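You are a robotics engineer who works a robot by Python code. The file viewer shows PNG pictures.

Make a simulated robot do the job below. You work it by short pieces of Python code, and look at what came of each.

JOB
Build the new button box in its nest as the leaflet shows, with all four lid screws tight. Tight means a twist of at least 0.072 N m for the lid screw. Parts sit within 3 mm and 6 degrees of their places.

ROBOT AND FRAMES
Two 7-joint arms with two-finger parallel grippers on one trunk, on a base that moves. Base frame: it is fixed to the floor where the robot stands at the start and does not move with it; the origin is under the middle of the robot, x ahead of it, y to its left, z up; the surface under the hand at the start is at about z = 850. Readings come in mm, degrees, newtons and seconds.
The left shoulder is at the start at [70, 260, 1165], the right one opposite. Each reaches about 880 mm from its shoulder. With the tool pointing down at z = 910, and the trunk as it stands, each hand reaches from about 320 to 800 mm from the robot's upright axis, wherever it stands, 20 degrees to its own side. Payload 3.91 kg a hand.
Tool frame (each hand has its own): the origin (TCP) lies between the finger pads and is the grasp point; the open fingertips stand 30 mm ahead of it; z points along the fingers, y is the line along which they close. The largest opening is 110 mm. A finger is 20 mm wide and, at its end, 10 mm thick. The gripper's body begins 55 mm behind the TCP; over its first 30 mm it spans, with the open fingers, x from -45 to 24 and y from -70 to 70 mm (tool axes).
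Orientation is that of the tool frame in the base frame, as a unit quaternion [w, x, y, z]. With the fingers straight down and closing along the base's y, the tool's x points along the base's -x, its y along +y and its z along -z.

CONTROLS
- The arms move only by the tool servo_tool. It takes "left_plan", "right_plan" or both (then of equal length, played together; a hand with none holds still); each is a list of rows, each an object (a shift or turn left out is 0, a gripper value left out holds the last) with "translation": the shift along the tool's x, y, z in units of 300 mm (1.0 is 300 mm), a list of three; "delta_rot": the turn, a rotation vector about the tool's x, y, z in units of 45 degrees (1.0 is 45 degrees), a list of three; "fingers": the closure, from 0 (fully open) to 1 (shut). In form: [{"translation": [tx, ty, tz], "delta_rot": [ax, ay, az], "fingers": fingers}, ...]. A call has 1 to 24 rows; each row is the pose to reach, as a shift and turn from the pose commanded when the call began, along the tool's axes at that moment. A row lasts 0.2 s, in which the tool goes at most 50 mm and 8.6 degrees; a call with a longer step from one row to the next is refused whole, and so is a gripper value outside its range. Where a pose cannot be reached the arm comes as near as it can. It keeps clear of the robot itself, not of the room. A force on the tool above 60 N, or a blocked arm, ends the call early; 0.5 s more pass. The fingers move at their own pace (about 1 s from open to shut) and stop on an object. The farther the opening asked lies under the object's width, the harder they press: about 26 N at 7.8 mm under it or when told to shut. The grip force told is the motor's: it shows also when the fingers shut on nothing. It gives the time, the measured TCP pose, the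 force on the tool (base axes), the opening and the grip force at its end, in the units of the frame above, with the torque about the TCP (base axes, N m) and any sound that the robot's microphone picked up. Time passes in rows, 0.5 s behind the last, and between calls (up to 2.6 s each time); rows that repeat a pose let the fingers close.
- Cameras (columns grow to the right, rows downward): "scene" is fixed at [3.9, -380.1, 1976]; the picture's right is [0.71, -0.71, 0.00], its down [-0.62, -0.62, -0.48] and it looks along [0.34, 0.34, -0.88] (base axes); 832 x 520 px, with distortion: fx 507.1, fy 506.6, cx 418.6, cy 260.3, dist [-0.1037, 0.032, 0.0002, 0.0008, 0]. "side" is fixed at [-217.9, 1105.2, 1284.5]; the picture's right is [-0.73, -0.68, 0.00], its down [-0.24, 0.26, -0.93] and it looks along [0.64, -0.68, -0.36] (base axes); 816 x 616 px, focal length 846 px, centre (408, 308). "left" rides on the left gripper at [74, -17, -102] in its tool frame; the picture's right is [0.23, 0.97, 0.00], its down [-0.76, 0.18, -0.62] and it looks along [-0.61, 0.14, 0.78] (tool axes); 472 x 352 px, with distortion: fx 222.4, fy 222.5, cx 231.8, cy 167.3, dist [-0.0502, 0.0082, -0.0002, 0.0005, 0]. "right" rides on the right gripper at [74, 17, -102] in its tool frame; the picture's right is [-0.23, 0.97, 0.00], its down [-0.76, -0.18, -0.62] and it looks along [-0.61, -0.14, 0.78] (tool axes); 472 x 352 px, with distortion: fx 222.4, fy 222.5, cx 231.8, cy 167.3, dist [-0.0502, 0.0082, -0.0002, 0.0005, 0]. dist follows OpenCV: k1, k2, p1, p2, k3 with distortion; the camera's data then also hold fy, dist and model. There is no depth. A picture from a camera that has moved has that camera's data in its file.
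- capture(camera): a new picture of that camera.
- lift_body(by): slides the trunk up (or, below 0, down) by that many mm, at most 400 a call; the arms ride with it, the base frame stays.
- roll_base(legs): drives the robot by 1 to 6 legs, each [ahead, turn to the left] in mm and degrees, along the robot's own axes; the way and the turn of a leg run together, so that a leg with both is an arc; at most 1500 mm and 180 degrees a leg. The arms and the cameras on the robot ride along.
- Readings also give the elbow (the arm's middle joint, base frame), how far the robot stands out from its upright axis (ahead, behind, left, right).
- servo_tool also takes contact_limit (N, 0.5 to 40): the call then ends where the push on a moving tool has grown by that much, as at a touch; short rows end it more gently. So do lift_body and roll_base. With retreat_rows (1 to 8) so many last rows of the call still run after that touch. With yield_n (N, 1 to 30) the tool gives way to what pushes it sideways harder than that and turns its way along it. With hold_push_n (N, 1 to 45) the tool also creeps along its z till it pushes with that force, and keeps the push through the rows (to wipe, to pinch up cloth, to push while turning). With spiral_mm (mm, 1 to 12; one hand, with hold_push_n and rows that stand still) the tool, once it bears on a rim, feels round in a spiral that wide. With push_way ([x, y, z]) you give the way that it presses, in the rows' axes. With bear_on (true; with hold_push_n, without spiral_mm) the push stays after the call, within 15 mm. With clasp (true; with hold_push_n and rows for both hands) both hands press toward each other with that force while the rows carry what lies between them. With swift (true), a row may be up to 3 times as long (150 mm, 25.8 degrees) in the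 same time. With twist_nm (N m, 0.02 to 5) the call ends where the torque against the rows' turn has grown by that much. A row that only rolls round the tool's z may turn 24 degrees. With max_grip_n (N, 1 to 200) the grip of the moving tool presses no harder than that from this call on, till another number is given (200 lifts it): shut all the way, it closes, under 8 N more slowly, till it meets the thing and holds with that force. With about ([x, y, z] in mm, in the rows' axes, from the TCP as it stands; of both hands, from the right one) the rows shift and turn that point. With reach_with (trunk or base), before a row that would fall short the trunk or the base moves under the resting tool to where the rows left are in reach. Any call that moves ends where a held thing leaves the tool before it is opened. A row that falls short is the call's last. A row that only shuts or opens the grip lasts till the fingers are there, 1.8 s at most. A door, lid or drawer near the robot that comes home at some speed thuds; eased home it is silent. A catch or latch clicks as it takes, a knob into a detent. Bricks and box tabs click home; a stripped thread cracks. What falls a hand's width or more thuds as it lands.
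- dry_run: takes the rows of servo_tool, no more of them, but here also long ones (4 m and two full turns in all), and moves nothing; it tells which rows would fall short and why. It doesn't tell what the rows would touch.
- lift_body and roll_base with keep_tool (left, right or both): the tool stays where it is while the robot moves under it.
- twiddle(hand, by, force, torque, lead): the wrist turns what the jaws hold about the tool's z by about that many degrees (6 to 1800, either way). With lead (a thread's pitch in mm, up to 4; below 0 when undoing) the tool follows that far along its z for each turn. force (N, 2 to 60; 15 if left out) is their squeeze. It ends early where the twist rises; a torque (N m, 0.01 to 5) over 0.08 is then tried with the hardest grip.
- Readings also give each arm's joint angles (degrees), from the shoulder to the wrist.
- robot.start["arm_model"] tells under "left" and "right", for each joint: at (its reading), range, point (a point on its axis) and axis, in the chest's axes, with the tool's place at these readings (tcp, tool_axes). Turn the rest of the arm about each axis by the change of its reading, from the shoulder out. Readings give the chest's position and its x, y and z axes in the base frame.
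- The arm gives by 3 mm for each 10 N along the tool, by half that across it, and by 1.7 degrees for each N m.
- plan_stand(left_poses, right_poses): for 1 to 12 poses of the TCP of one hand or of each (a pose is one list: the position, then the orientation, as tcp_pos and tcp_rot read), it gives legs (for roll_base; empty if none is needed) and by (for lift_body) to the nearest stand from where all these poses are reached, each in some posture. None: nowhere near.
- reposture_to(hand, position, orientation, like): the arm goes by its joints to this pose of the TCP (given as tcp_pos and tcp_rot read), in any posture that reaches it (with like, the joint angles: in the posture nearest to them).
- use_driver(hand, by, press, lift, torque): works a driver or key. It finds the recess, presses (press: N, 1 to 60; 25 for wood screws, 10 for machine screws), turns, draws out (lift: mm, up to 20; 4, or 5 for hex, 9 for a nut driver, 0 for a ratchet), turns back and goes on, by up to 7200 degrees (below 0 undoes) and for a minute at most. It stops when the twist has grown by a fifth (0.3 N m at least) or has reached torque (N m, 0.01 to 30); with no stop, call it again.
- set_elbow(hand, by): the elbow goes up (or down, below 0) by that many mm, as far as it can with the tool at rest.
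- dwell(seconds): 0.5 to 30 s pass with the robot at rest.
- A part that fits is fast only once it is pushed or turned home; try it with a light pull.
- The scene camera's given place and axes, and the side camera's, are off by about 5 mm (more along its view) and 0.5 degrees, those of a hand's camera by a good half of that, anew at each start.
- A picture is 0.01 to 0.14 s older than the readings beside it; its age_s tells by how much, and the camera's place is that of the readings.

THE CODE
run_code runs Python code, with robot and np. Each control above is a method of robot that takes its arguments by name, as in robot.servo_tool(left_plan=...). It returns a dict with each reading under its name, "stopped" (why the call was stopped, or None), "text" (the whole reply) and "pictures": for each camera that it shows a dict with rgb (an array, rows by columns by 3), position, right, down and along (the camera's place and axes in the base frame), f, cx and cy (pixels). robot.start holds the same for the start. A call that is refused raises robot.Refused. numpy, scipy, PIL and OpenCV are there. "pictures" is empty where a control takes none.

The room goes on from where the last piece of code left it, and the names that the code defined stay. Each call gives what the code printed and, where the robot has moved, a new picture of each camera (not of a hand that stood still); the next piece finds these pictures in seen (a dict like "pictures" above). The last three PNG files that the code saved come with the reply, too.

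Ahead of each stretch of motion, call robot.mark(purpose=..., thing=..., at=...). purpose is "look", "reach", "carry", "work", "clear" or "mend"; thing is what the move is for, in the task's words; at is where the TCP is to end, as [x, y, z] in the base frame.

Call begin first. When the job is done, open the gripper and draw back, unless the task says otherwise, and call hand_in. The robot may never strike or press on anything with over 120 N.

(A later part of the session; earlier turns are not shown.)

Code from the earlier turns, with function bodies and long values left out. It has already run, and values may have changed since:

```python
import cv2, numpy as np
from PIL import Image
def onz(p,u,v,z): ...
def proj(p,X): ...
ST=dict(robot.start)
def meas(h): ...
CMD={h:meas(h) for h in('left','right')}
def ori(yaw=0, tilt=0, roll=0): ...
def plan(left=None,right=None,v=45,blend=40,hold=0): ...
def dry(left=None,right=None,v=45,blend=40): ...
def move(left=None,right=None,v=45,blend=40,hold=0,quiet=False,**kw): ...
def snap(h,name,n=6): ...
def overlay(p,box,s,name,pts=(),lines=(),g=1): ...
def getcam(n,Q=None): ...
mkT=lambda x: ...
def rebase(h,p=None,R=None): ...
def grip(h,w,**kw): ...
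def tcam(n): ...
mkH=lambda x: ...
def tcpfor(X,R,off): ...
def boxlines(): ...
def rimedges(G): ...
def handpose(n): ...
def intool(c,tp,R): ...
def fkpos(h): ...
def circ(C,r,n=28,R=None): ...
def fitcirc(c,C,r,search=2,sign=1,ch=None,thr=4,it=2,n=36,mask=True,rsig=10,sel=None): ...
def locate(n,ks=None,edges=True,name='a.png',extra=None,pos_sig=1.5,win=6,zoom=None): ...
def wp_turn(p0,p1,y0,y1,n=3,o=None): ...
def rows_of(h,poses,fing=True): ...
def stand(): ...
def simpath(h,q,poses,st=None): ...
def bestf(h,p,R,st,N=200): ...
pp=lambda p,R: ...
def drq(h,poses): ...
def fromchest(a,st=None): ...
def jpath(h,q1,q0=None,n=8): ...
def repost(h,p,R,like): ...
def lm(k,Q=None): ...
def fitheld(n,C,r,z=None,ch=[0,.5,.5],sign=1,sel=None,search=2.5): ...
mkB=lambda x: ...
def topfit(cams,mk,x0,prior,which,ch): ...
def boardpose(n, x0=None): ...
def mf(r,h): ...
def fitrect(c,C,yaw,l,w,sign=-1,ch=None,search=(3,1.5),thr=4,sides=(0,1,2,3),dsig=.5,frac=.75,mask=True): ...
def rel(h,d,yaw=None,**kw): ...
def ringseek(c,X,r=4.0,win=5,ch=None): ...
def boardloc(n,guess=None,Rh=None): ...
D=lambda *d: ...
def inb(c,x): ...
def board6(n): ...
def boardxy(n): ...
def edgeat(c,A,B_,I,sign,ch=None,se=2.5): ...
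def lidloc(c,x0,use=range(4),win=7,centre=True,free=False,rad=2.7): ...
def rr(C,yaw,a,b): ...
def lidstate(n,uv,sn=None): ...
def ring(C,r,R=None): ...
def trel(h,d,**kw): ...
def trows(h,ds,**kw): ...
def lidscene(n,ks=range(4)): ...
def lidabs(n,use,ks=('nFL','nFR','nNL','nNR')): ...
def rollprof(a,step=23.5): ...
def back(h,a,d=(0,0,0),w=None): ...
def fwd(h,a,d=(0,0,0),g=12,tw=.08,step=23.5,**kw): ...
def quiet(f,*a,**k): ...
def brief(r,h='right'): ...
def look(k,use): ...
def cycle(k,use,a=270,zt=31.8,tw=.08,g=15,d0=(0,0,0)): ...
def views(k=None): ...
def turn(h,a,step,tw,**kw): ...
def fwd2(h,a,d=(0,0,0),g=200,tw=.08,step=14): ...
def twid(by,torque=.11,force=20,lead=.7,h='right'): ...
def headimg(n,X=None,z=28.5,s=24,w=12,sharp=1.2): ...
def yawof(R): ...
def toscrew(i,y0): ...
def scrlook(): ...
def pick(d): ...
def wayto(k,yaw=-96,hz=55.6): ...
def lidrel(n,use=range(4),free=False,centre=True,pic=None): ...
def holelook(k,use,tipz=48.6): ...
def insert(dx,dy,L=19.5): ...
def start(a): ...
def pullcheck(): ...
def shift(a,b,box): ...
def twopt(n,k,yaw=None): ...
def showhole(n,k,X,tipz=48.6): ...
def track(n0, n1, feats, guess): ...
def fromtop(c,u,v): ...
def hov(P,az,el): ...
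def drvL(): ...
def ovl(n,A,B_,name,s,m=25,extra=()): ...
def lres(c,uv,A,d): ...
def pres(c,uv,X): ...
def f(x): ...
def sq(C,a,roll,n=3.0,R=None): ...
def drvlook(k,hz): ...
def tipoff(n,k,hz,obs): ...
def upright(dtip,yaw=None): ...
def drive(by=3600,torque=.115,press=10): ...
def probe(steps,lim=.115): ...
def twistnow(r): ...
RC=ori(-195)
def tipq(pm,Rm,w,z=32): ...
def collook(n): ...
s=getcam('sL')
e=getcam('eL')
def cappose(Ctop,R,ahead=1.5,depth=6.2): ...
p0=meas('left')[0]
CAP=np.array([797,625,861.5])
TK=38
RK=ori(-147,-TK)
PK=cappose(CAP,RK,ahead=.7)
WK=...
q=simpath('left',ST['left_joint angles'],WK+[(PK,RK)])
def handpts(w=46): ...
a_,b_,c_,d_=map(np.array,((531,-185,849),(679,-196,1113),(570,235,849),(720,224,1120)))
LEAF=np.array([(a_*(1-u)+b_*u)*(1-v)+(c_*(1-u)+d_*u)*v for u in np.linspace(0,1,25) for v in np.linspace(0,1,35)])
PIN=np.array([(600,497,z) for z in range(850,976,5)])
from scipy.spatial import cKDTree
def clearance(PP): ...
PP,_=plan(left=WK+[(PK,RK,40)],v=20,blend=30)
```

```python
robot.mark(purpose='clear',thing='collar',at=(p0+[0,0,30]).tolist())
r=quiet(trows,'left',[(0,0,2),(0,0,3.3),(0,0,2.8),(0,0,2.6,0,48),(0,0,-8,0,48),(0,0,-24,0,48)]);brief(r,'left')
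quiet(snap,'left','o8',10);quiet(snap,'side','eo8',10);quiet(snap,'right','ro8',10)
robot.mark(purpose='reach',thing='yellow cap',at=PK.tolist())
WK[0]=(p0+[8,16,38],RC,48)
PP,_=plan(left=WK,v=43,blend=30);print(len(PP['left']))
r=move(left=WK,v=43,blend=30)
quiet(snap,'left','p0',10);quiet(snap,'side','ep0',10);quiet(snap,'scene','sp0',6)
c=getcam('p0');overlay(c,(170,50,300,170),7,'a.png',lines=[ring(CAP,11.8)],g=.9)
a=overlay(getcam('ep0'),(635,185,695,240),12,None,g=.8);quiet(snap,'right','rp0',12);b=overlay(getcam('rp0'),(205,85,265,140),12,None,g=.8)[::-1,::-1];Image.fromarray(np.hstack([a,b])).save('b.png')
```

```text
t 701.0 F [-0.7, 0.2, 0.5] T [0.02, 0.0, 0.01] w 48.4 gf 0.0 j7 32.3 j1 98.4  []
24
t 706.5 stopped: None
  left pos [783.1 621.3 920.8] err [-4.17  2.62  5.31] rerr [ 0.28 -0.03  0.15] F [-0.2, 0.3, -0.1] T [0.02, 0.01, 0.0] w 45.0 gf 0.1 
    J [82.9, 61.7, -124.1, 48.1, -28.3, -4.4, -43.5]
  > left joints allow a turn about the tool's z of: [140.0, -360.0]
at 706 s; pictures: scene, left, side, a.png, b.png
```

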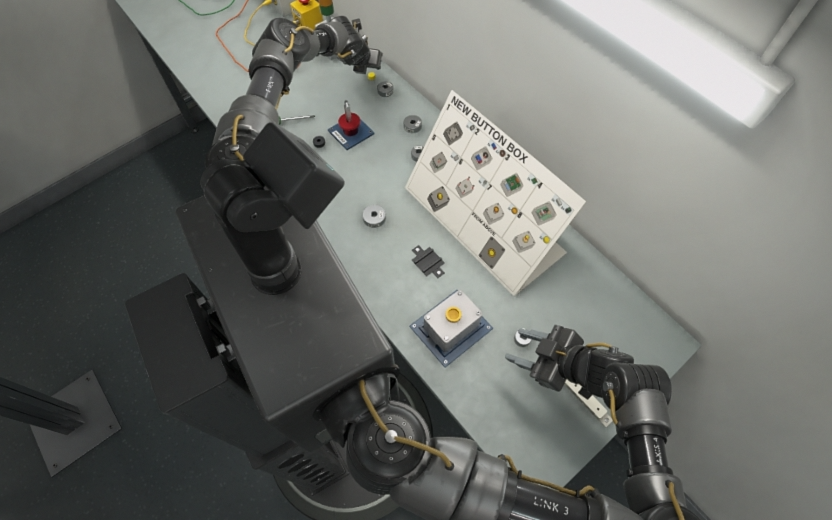

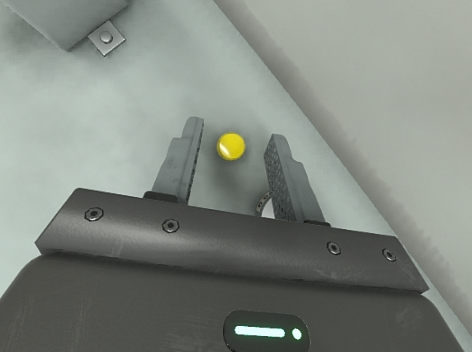

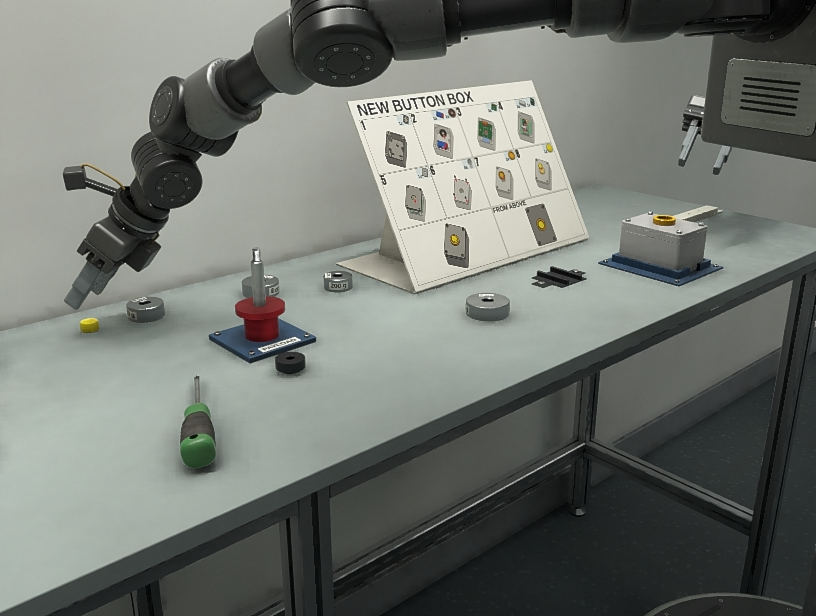

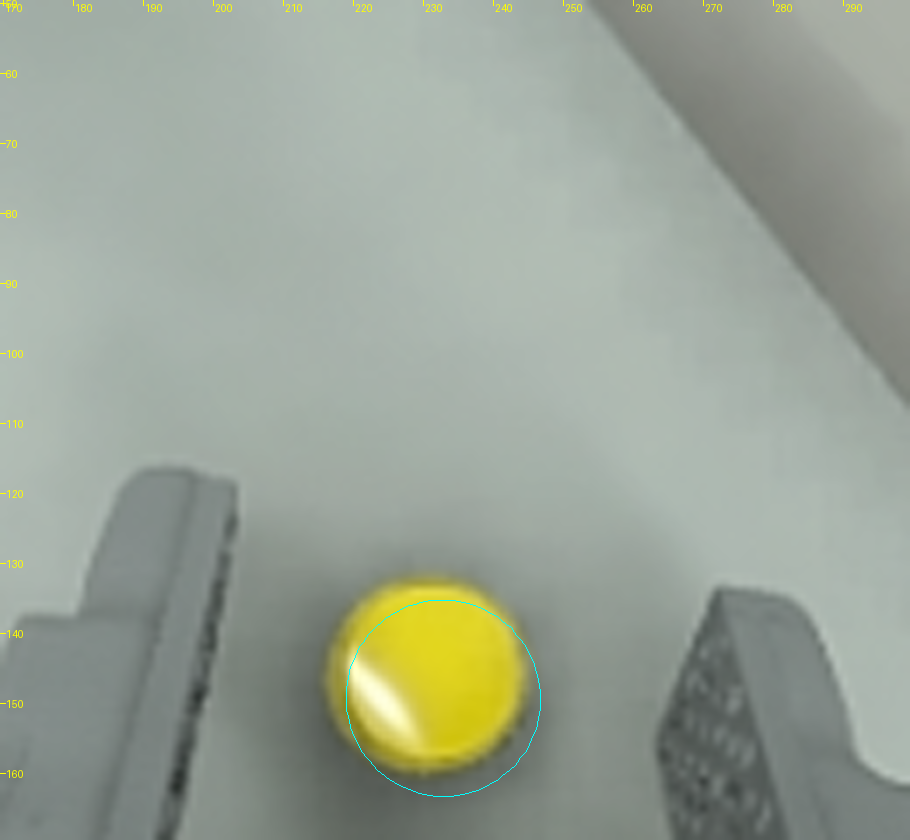

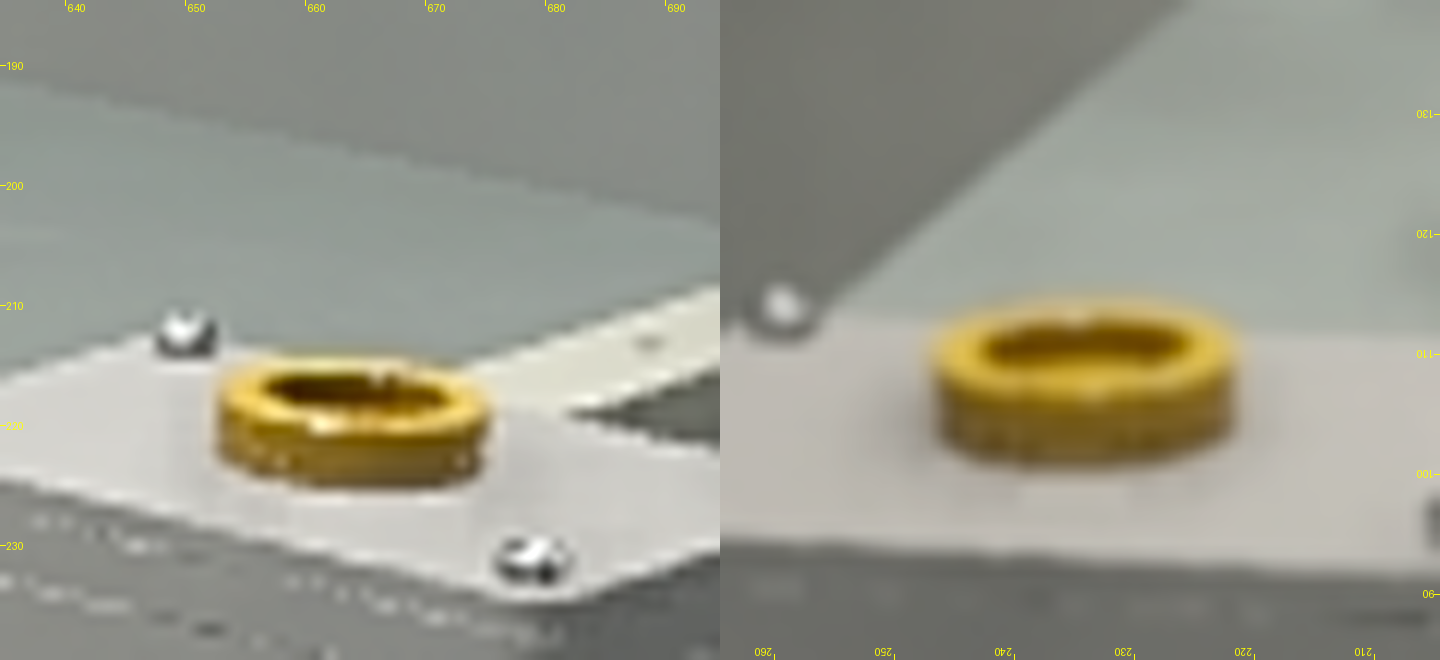

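```python
pm,Rm=meas('left')
Cc=onz(c,230.3,145.9,860.5);print(Cc, np.linalg.norm(onz(c,216.0,146.2,860.5)-onz(c,244.6,146.2,860.5)))
e=getcam('ep0')
def fing(pm,Rm,w,z=30.2):
    L=[]
    for s_ in(1,-1):
        for y in(0,10): L.append([pm+Rm.apply([x,s_*(w/2+y),zz]) for x,zz in((-10,5),(-10,z),(10,z),(10,5))])
    return L
a=overlay(e,(58,278,112,338),13,None,lines=[ring(Cc+[0,0,1],11.8),ring(Cc-[0,0,11.5],11.8)]+fing(pm,Rm,45),g=.9);b=overlay(e,(58,278,112,338),13,None,g=.9)
Image.fromarray(np.hstack([a,b])).save('a.png')
overlay(c,(170,100,300,190),8,'b.png',lines=[ring(Cc,11.9)]+fing(pm,Rm,45)[0::2],g=.9);0
```

```text
[797.61 628.6  860.5 ] 24.296127606307287
at 706 s; pictures: a.png, b.png
```

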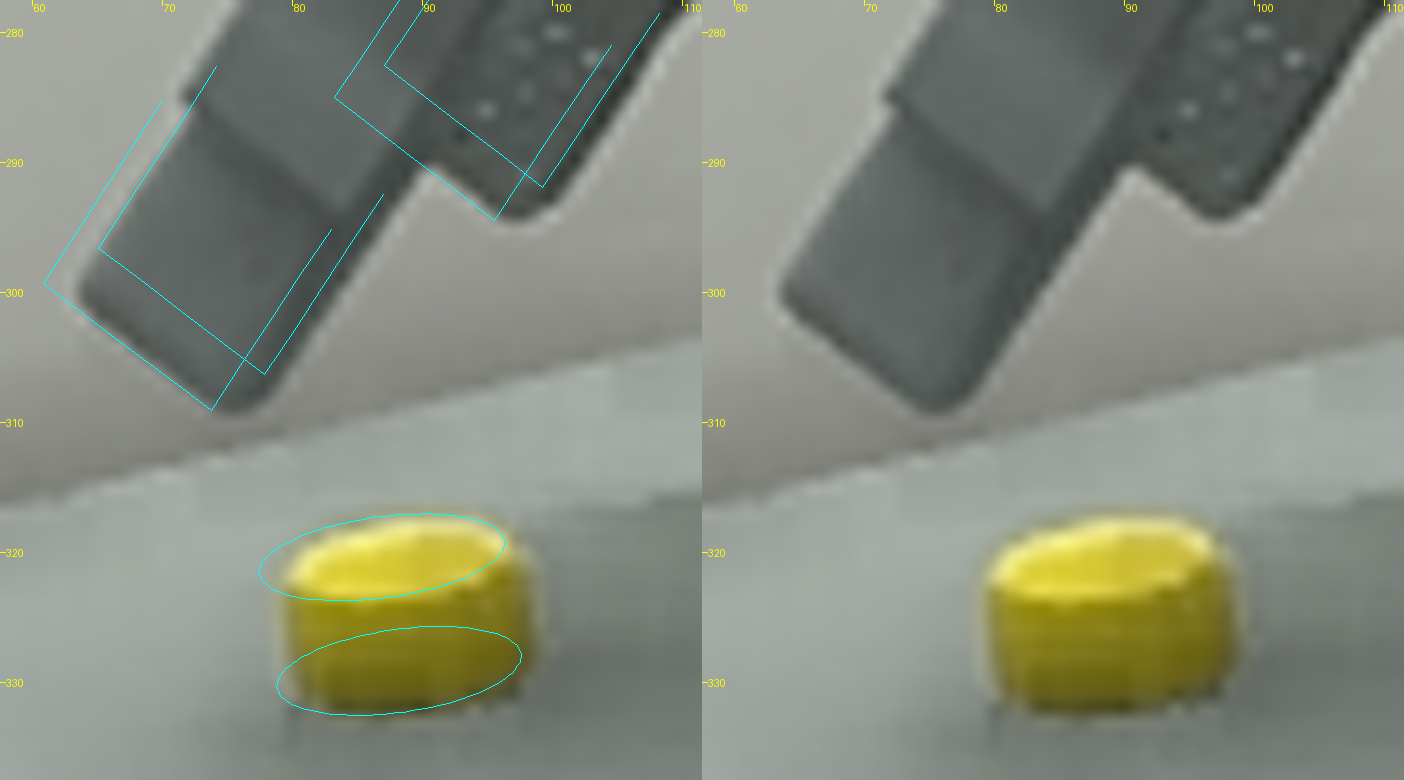

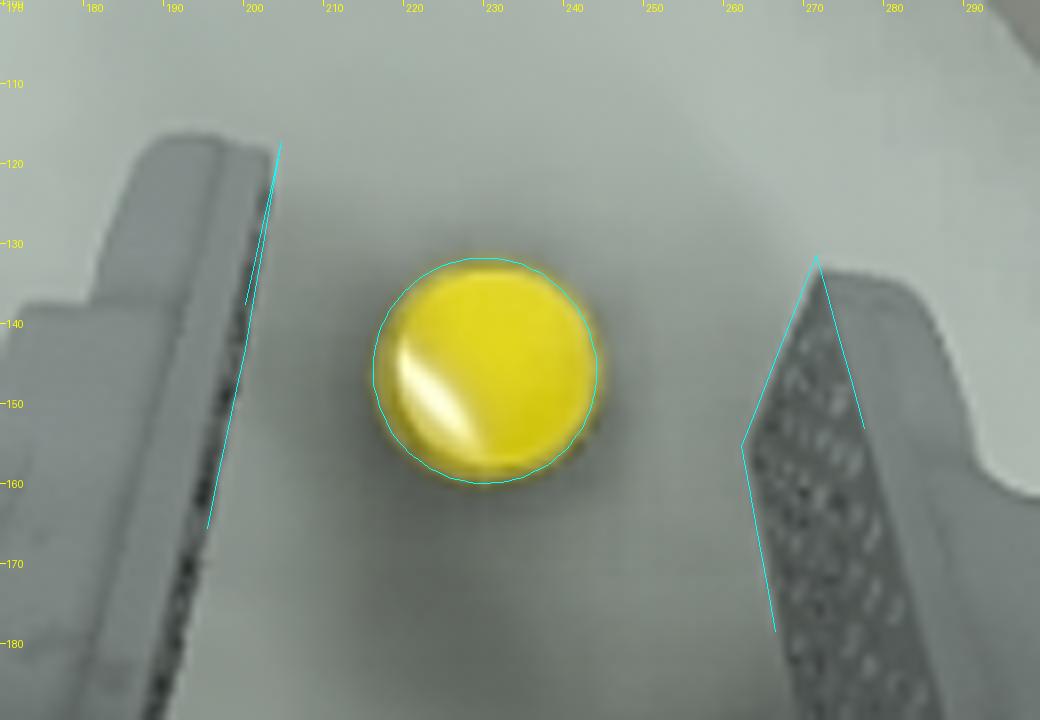

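```python
CAP=np.array([797.6,628.6,861.5]);PK=cappose(CAP,RK,ahead=.6,depth=5.7);print(PK-pm)
rebase('left')
r=move(left=[(PK+[0,0,17],RK,41),(PK,RK,36)],v=12,blend=8)
def caplook(n):
    quiet(snap,'left',n,10);quiet(snap,'side','e'+n,10);c=getcam(n);e=getcam('e'+n);pm,Rm=meas('left');w=ST['left_gripper_width']
    a=overlay(e,(62,290,116,345),13,None,lines=[ring(CAP,11.8),ring(CAP-[0,0,12.5],11.8)]+fing(PK,RK,w),g=.9);b=overlay(e,(62,290,116,345),13,None,g=.9)
    Image.fromarray(np.hstack([a,b])).save('a.png')
    want=pm+Rm.apply(RK.inv().apply(CAP-[0,0,1]-PK))
    overlay(c,(170,110,300,200),8,'b.png',lines=[ring(want,12)]+fing(pm,Rm,w)[0::2],g=.9);return c,want
c,want=caplook('p1')
```

```text
[  4.86   1.04 -34.81]
t 707.6 stopped: None
  left pos [790.9 621.4 884.4] err [ 2.94 -0.94 -1.59] rerr [-0.13 -0.31  0.13] F [-0.2, 0.1, 0.2] T [0.01, -0.01, 0.0] w 37.1 gf 0.1 
    J [74.9, 57.1, -122.7, 38.8, -23.6, 0.2, -41.6]
  > left joints allow a turn about the tool's z of: [140.0, -360.0]
at 708 s; pictures: scene, left, side, a.png, b.png
```

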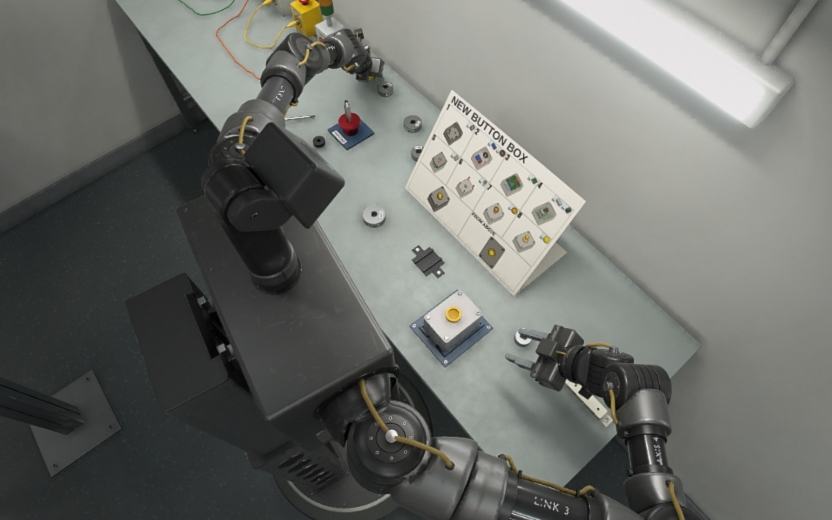

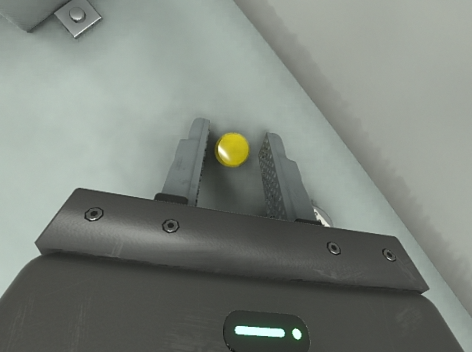

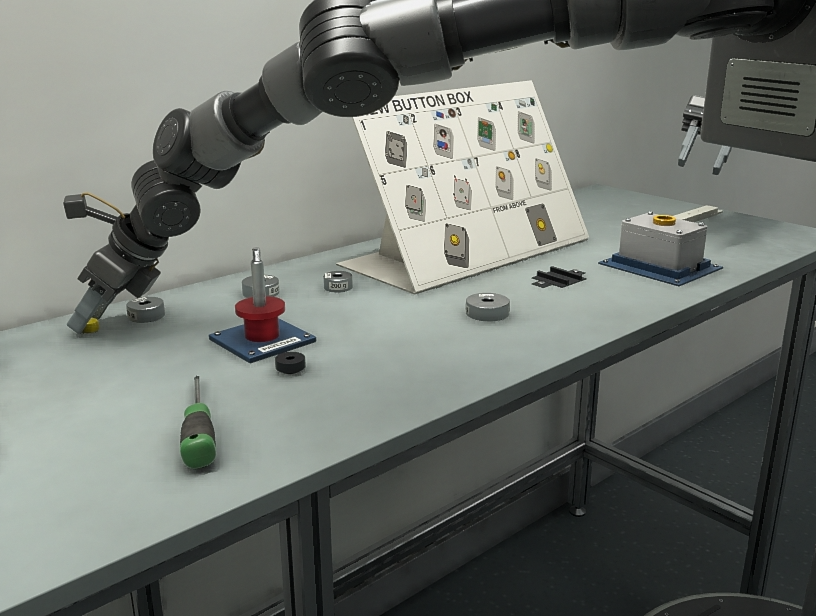

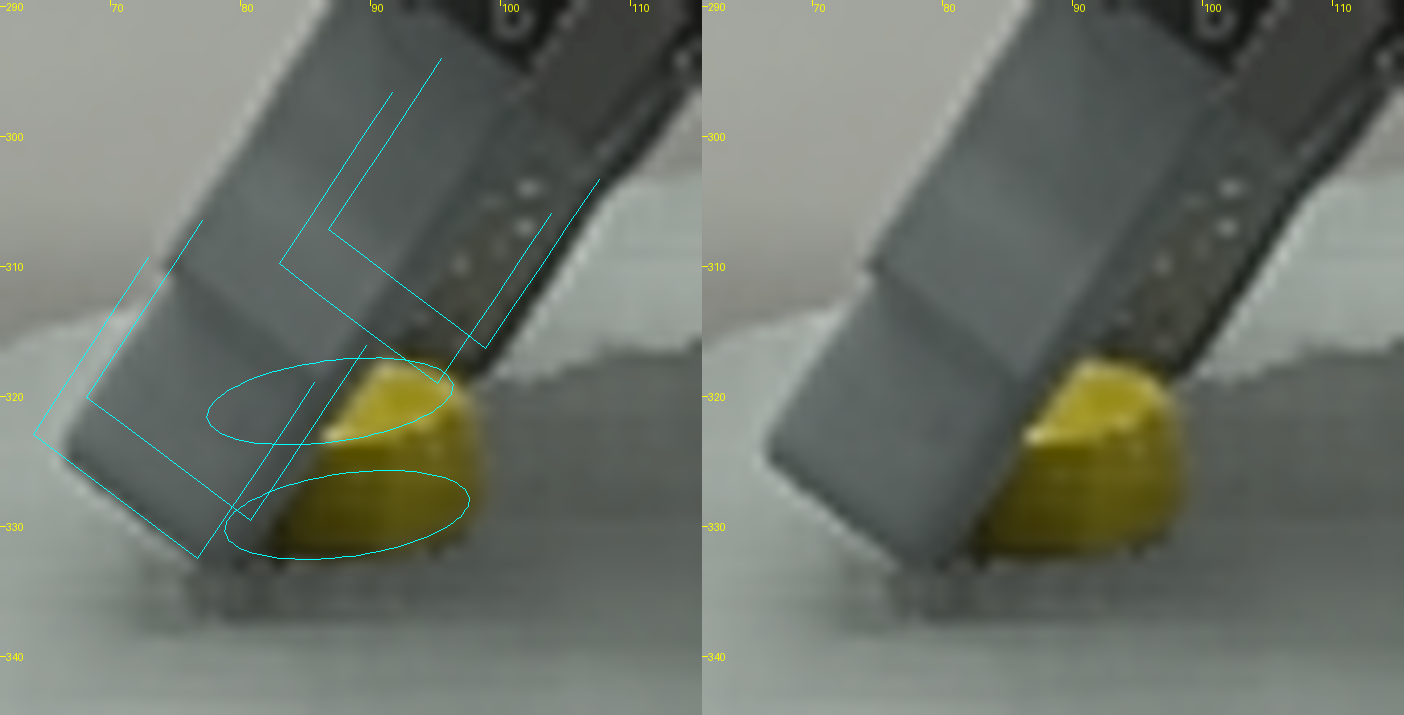

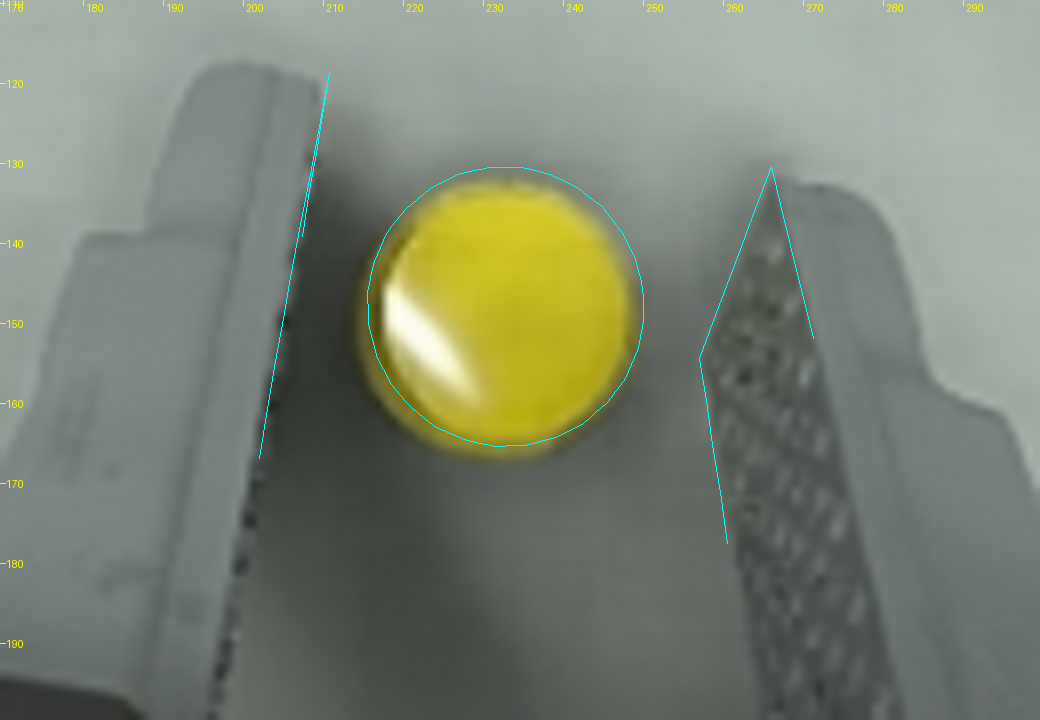

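```python
got=onz(c,231.5,149.6,want[2]);dW=(got-want)*.7+[0,0,.7];print(dW);dT=RK.inv().apply(dW)
r=quiet(trows,'left',[(*dT,0,31),(*dT,0,0)],max_grip_n=200);brief(r,'left');print(meas('left')[0])
c,want=caplook('p2')
```

```text
[-1.09 -0.05  0.7 ]
  t 708.2 F [0.4, -0.3, -0.2] T [0.0, -0.01, 0.01] w 20.8 gf 25.9 j7 -41.6 j1 75.0  []
[790.  622.4 886.4]
at 708 s; pictures: scene, left, side, a.png, b.png
```

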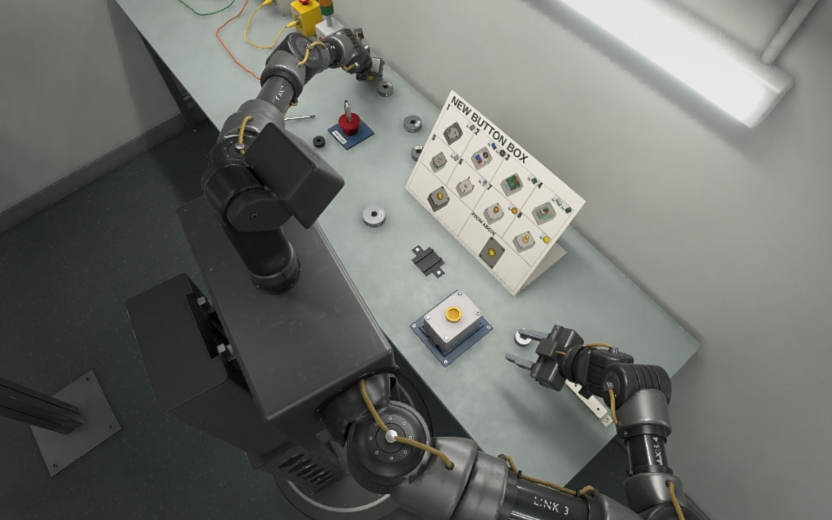

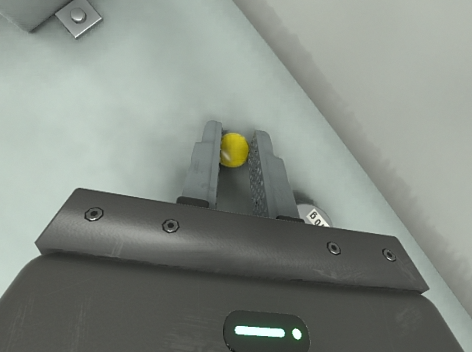

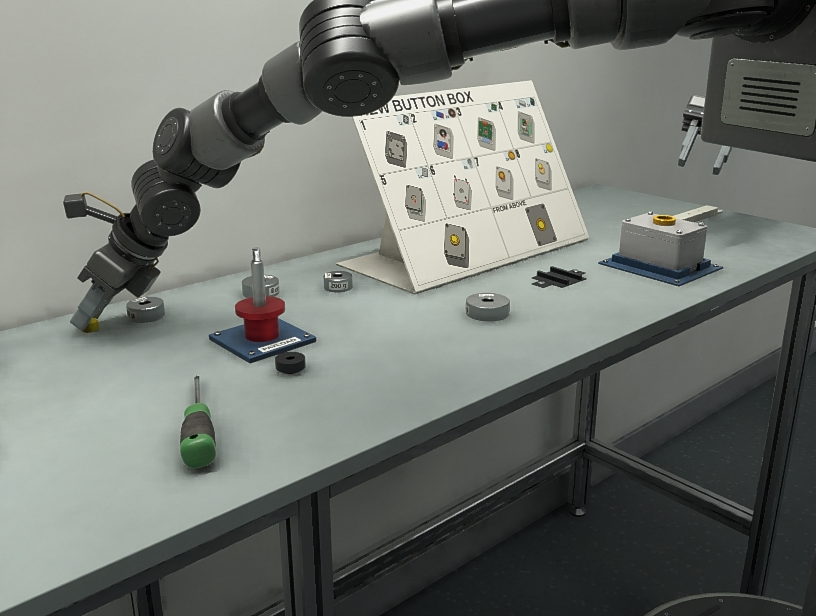

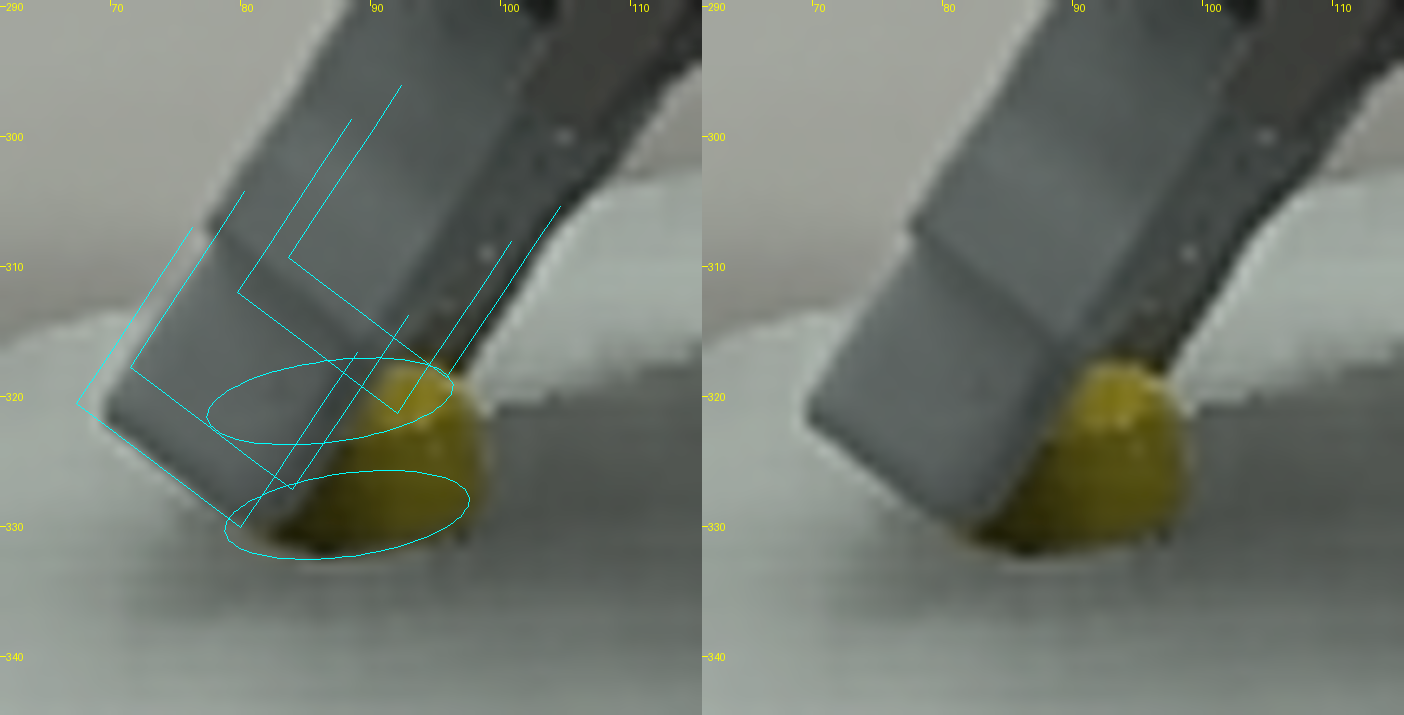

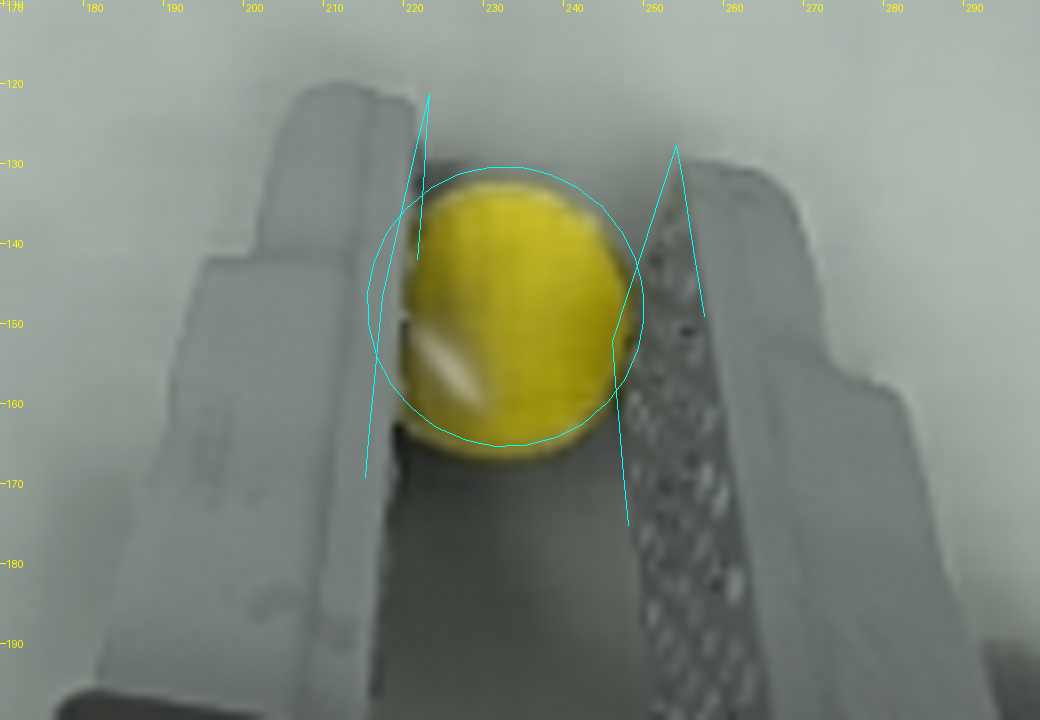

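```python
pm,Rm=meas('left');gotc=onz(c,231.6,149.6,want[2]);KT=Rm.inv().apply(gotc-pm);KAX=Rm.inv().apply([0,0,1]);print(KT,KAX)
yb=-298;RB=ori(yb,-TK);CUP=np.array([364.2,-127.0,929.3])
PBk=CUP+[0,0,11.5]-RB.apply(KT)   # cap bottom level with the collar's top
robot.mark(purpose='carry',thing='yellow cap',at=(PBk-[0,0,6]).tolist())
pk=CMD['left'][0]
r=move(left=[(pk+[0,0,20],RK),(pk+[-8,-8,60],RK)],v=20,blend=15)
quiet(snap,'left','p3',10);quiet(snap,'side','ep3',10);pm,Rm=meas('left');K=pm+Rm.apply(KT)
e=getcam('ep3');u,v=proj(e,K)[0].astype(int)
a=overlay(e,(u-25,v-25,u+25,v+25),13,None,lines=[ring(K-[0,0,11.5],11.8)],g=.9)
b=overlay(getcam('p3'),(200,118,265,183),10,None,lines=[ring(K,12)],g=.9);Image.fromarray(np.hstack([a,b])).save('a.png')
WB=[([705,515,1022],ori(-160,-30)),([580,350,1005],ori(-195,-15)),([495,200,970],ori(-232,-12)),([440,50,988],ori(yb+25,-24)),(PBk+[12,40,40],RB),(PBk+[0,0,30],RB),(PBk+[0,0,18],RB)]
dry(left=WB,v=40,blend=25);PP,_=plan(left=WB+[(PBk-[0,0,6],RB)],v=20,blend=25);clearance(PP['left'])
```

```text
[-7.68 -0.72 26.34] [ 0.62  0.   -0.79]
t 709.6 stopped: None
  left pos [780.4 613.1 943.8] err [ 1.53 -1.18 -2.89] rerr [-0.13 -0.31  0.13] F [0.2, 0.5, 0.5] T [0.0, 0.0, -0.01] w 20.8 gf 26.1 
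    J [87.2, 64.7, -122.4, 54.0, -32.1, -8.0, -45.1]
  > left joints allow a turn about the tool's z of: [140.0, -360.0]
28 rows: every row is in reach
pin,leaflet,wall,table [54. 69. 59. 71.] [13 26  0  0]
at 710 s; pictures: scene, left, side, a.png
```

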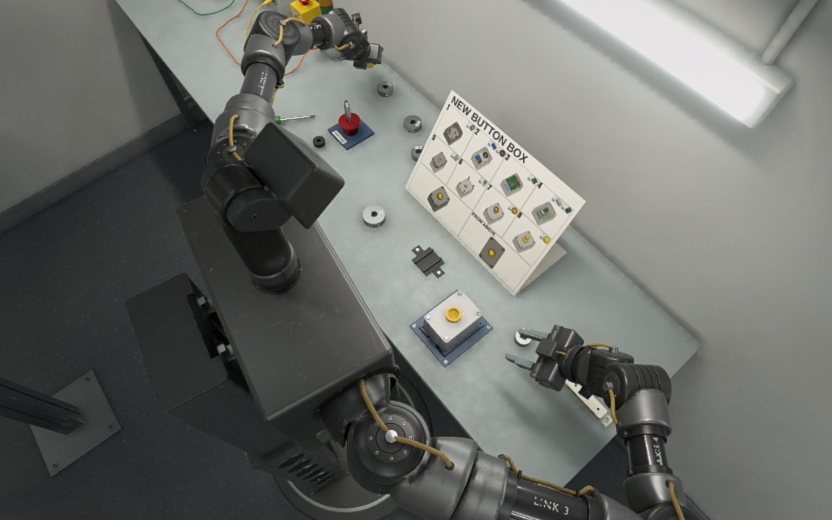

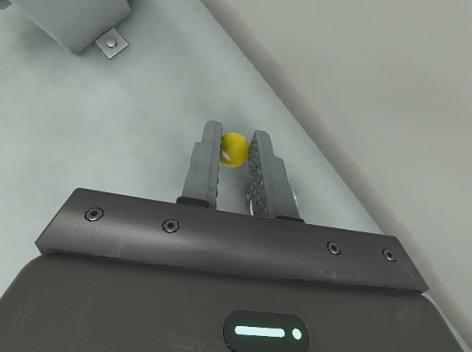

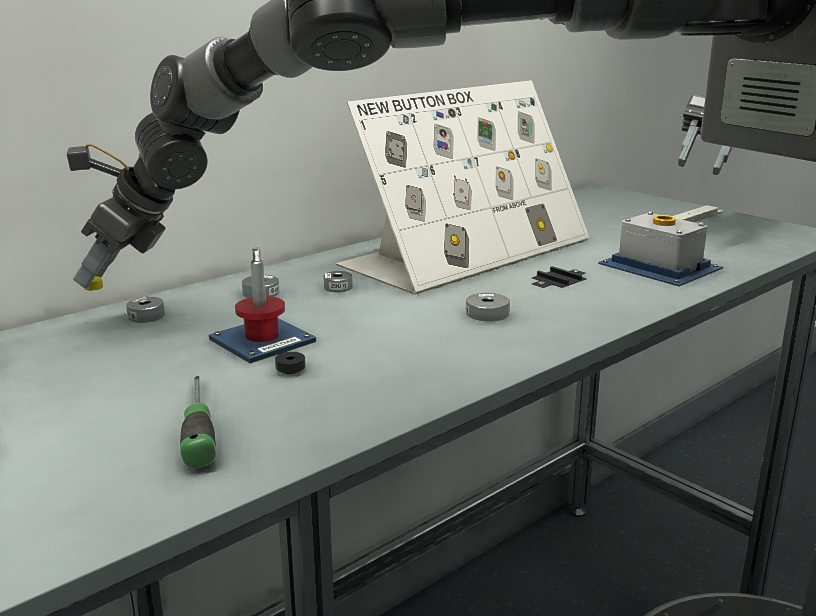

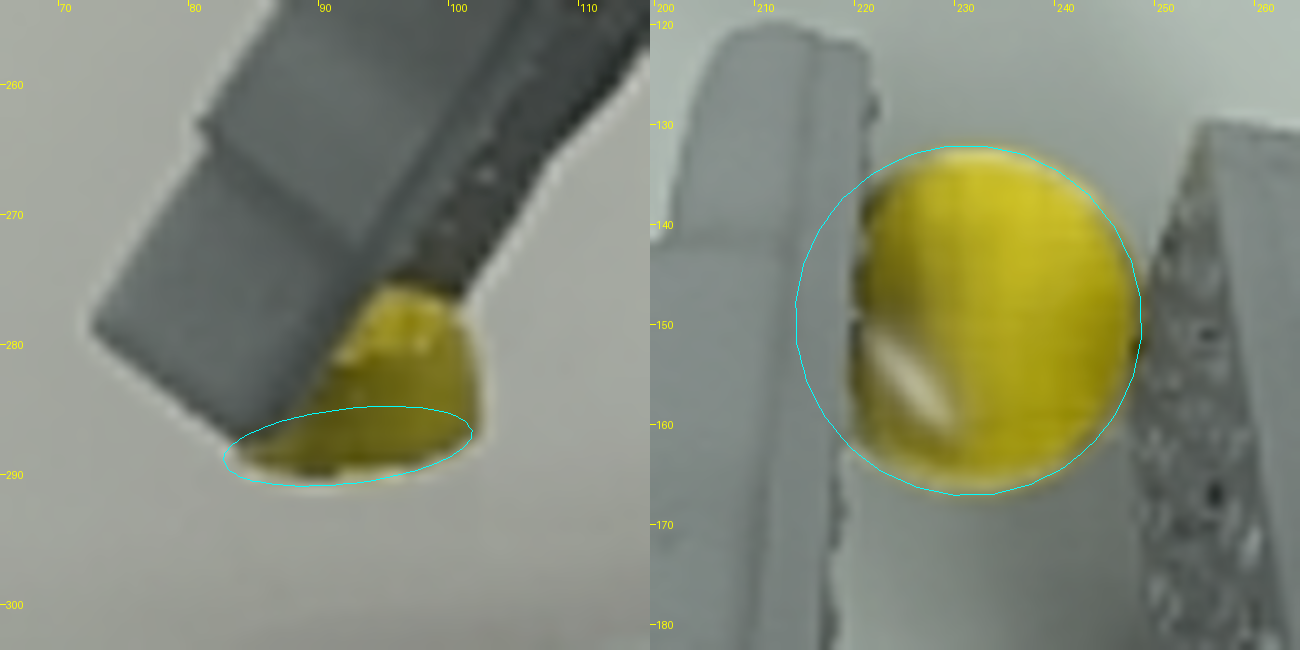

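```python
PP,_=plan(left=WB,v=47,blend=25);print(len(PP['left']))
r=move(left=WB,v=47,blend=25)
def cuplook(n):
    quiet(snap,'left',n,10);quiet(snap,'side','e'+n,10);quiet(snap,'right','r'+n,12)
    c=getcam(n);pm,Rm=meas('left');K=pm+Rm.apply(KT);print('cap bottom - cup',K-[0,0,11.5]-CUP,'axis',np.degrees(Rm.apply(KAX)[:2]))
    a=overlay(getcam('e'+n),(635,180,695,235),12,None,g=.8);b=overlay(getcam('r'+n),(205,90,265,145),12,None,g=.8)[::-1,::-1];Image.fromarray(np.hstack([a,b])).save('b.png')
    overlay(c,(180,105,285,195),9,'a.png',lines=[ring(K,12),ring(CUP,17.4)],g=.8);return c
c=cuplook('p4')
```

```text
24
t 714.9 stopped: None
  left pos [ 370.3 -120.4  984. ] err [ 1.96 -2.71 -0.28] rerr [ 0.1  -0.23  0.02] F [0.1, 0.4, 0.9] T [-0.01, -0.01, -0.01] w 20.8 gf 26.4 
    J [85.3, 19.3, -105.9, 124.3, -39.3, -10.9, -98.1]
  > left joints allow a turn about the tool's z of: [70.0, -270.0]
cap bottom - cup [ 2.07 -2.67 17.69] axis [-0.56 -0.13]
at 715 s; pictures: scene, left, side, b.png, a.png
```

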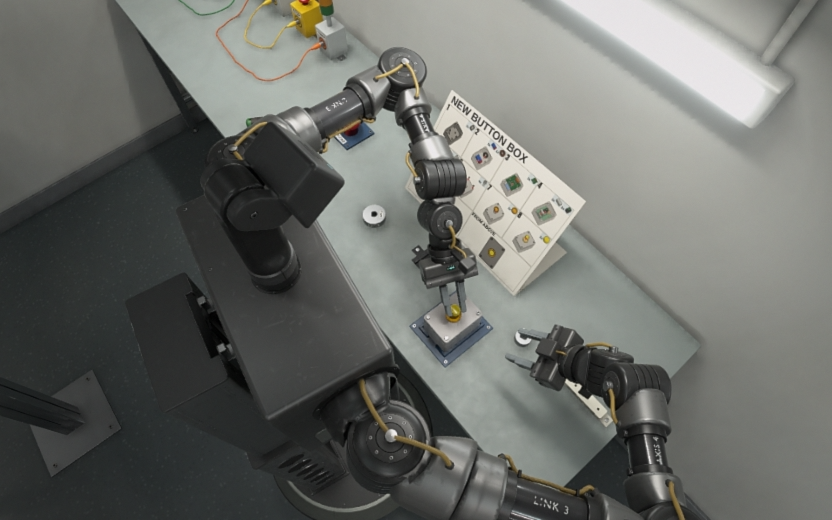

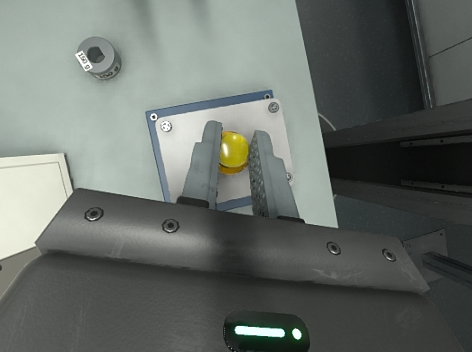

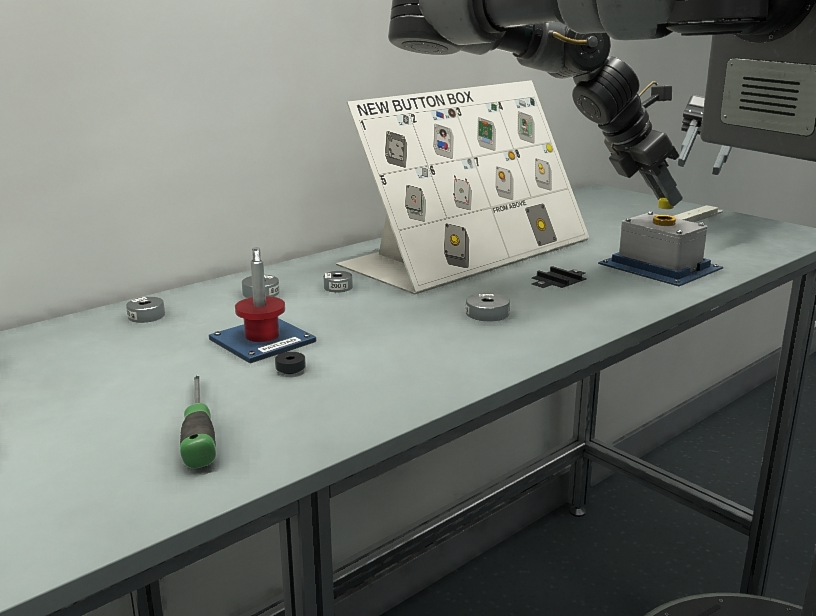

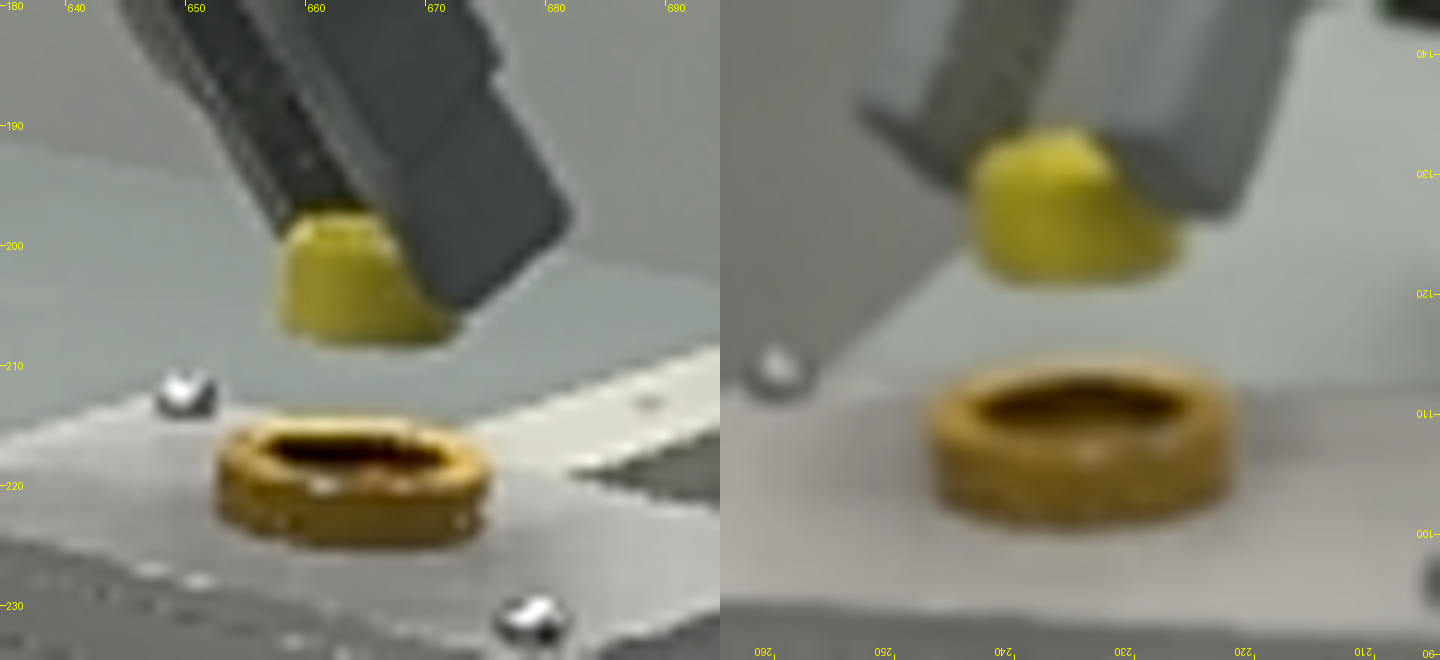

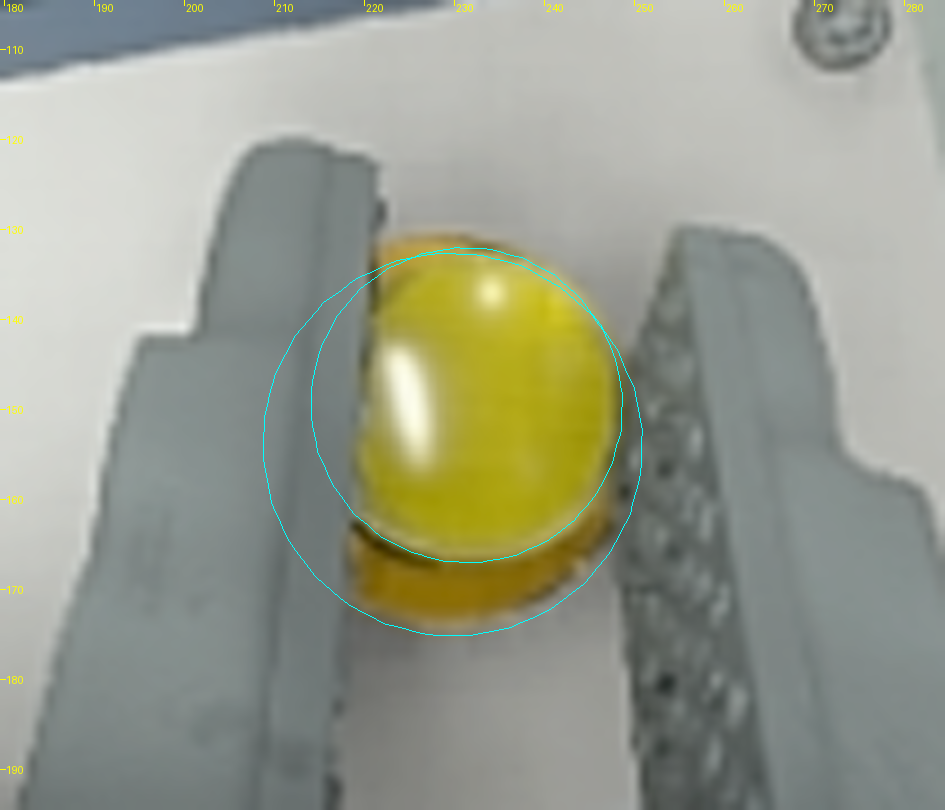

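```python
x=tipoff('p4','C',16,{'e':((665.3,207.0),(664.1,217.2),(.2,.4)),'r':((234.67,122.2),(234.25,110.5),(.2,.4))})
pm,Rm=meas('left');K=pm+Rm.apply(KT)
def colfit(c,g):
    f_=fitcirc(c,g,17.9,2,1,ch=None,thr=8,n=90,rsig=.3)
    print('collar',f_[:2],len(f_[2]));return f_
g=onz(c,228.5,152.3,CUP[2]-.5);f_=colfit(c,g);print(K-g,K-f_[0])
overlay(c,(180,105,285,195),9,'a.png',pts=list(f_[2]),lines=[ring(f_[0],f_[1])],g=.8);0
```

```text
tip-head [-0.05 -0.35 16.22] res [ 0.26  0.42 -0.24  0.31]
collar (array([ 363.57, -128.62,  928.8 ]), np.float64(17.481321982704443)) 23
[ 1.27 -0.96 29.69] [ 2.7  -1.05 29.69]
at 715 s; pictures: a.png
```

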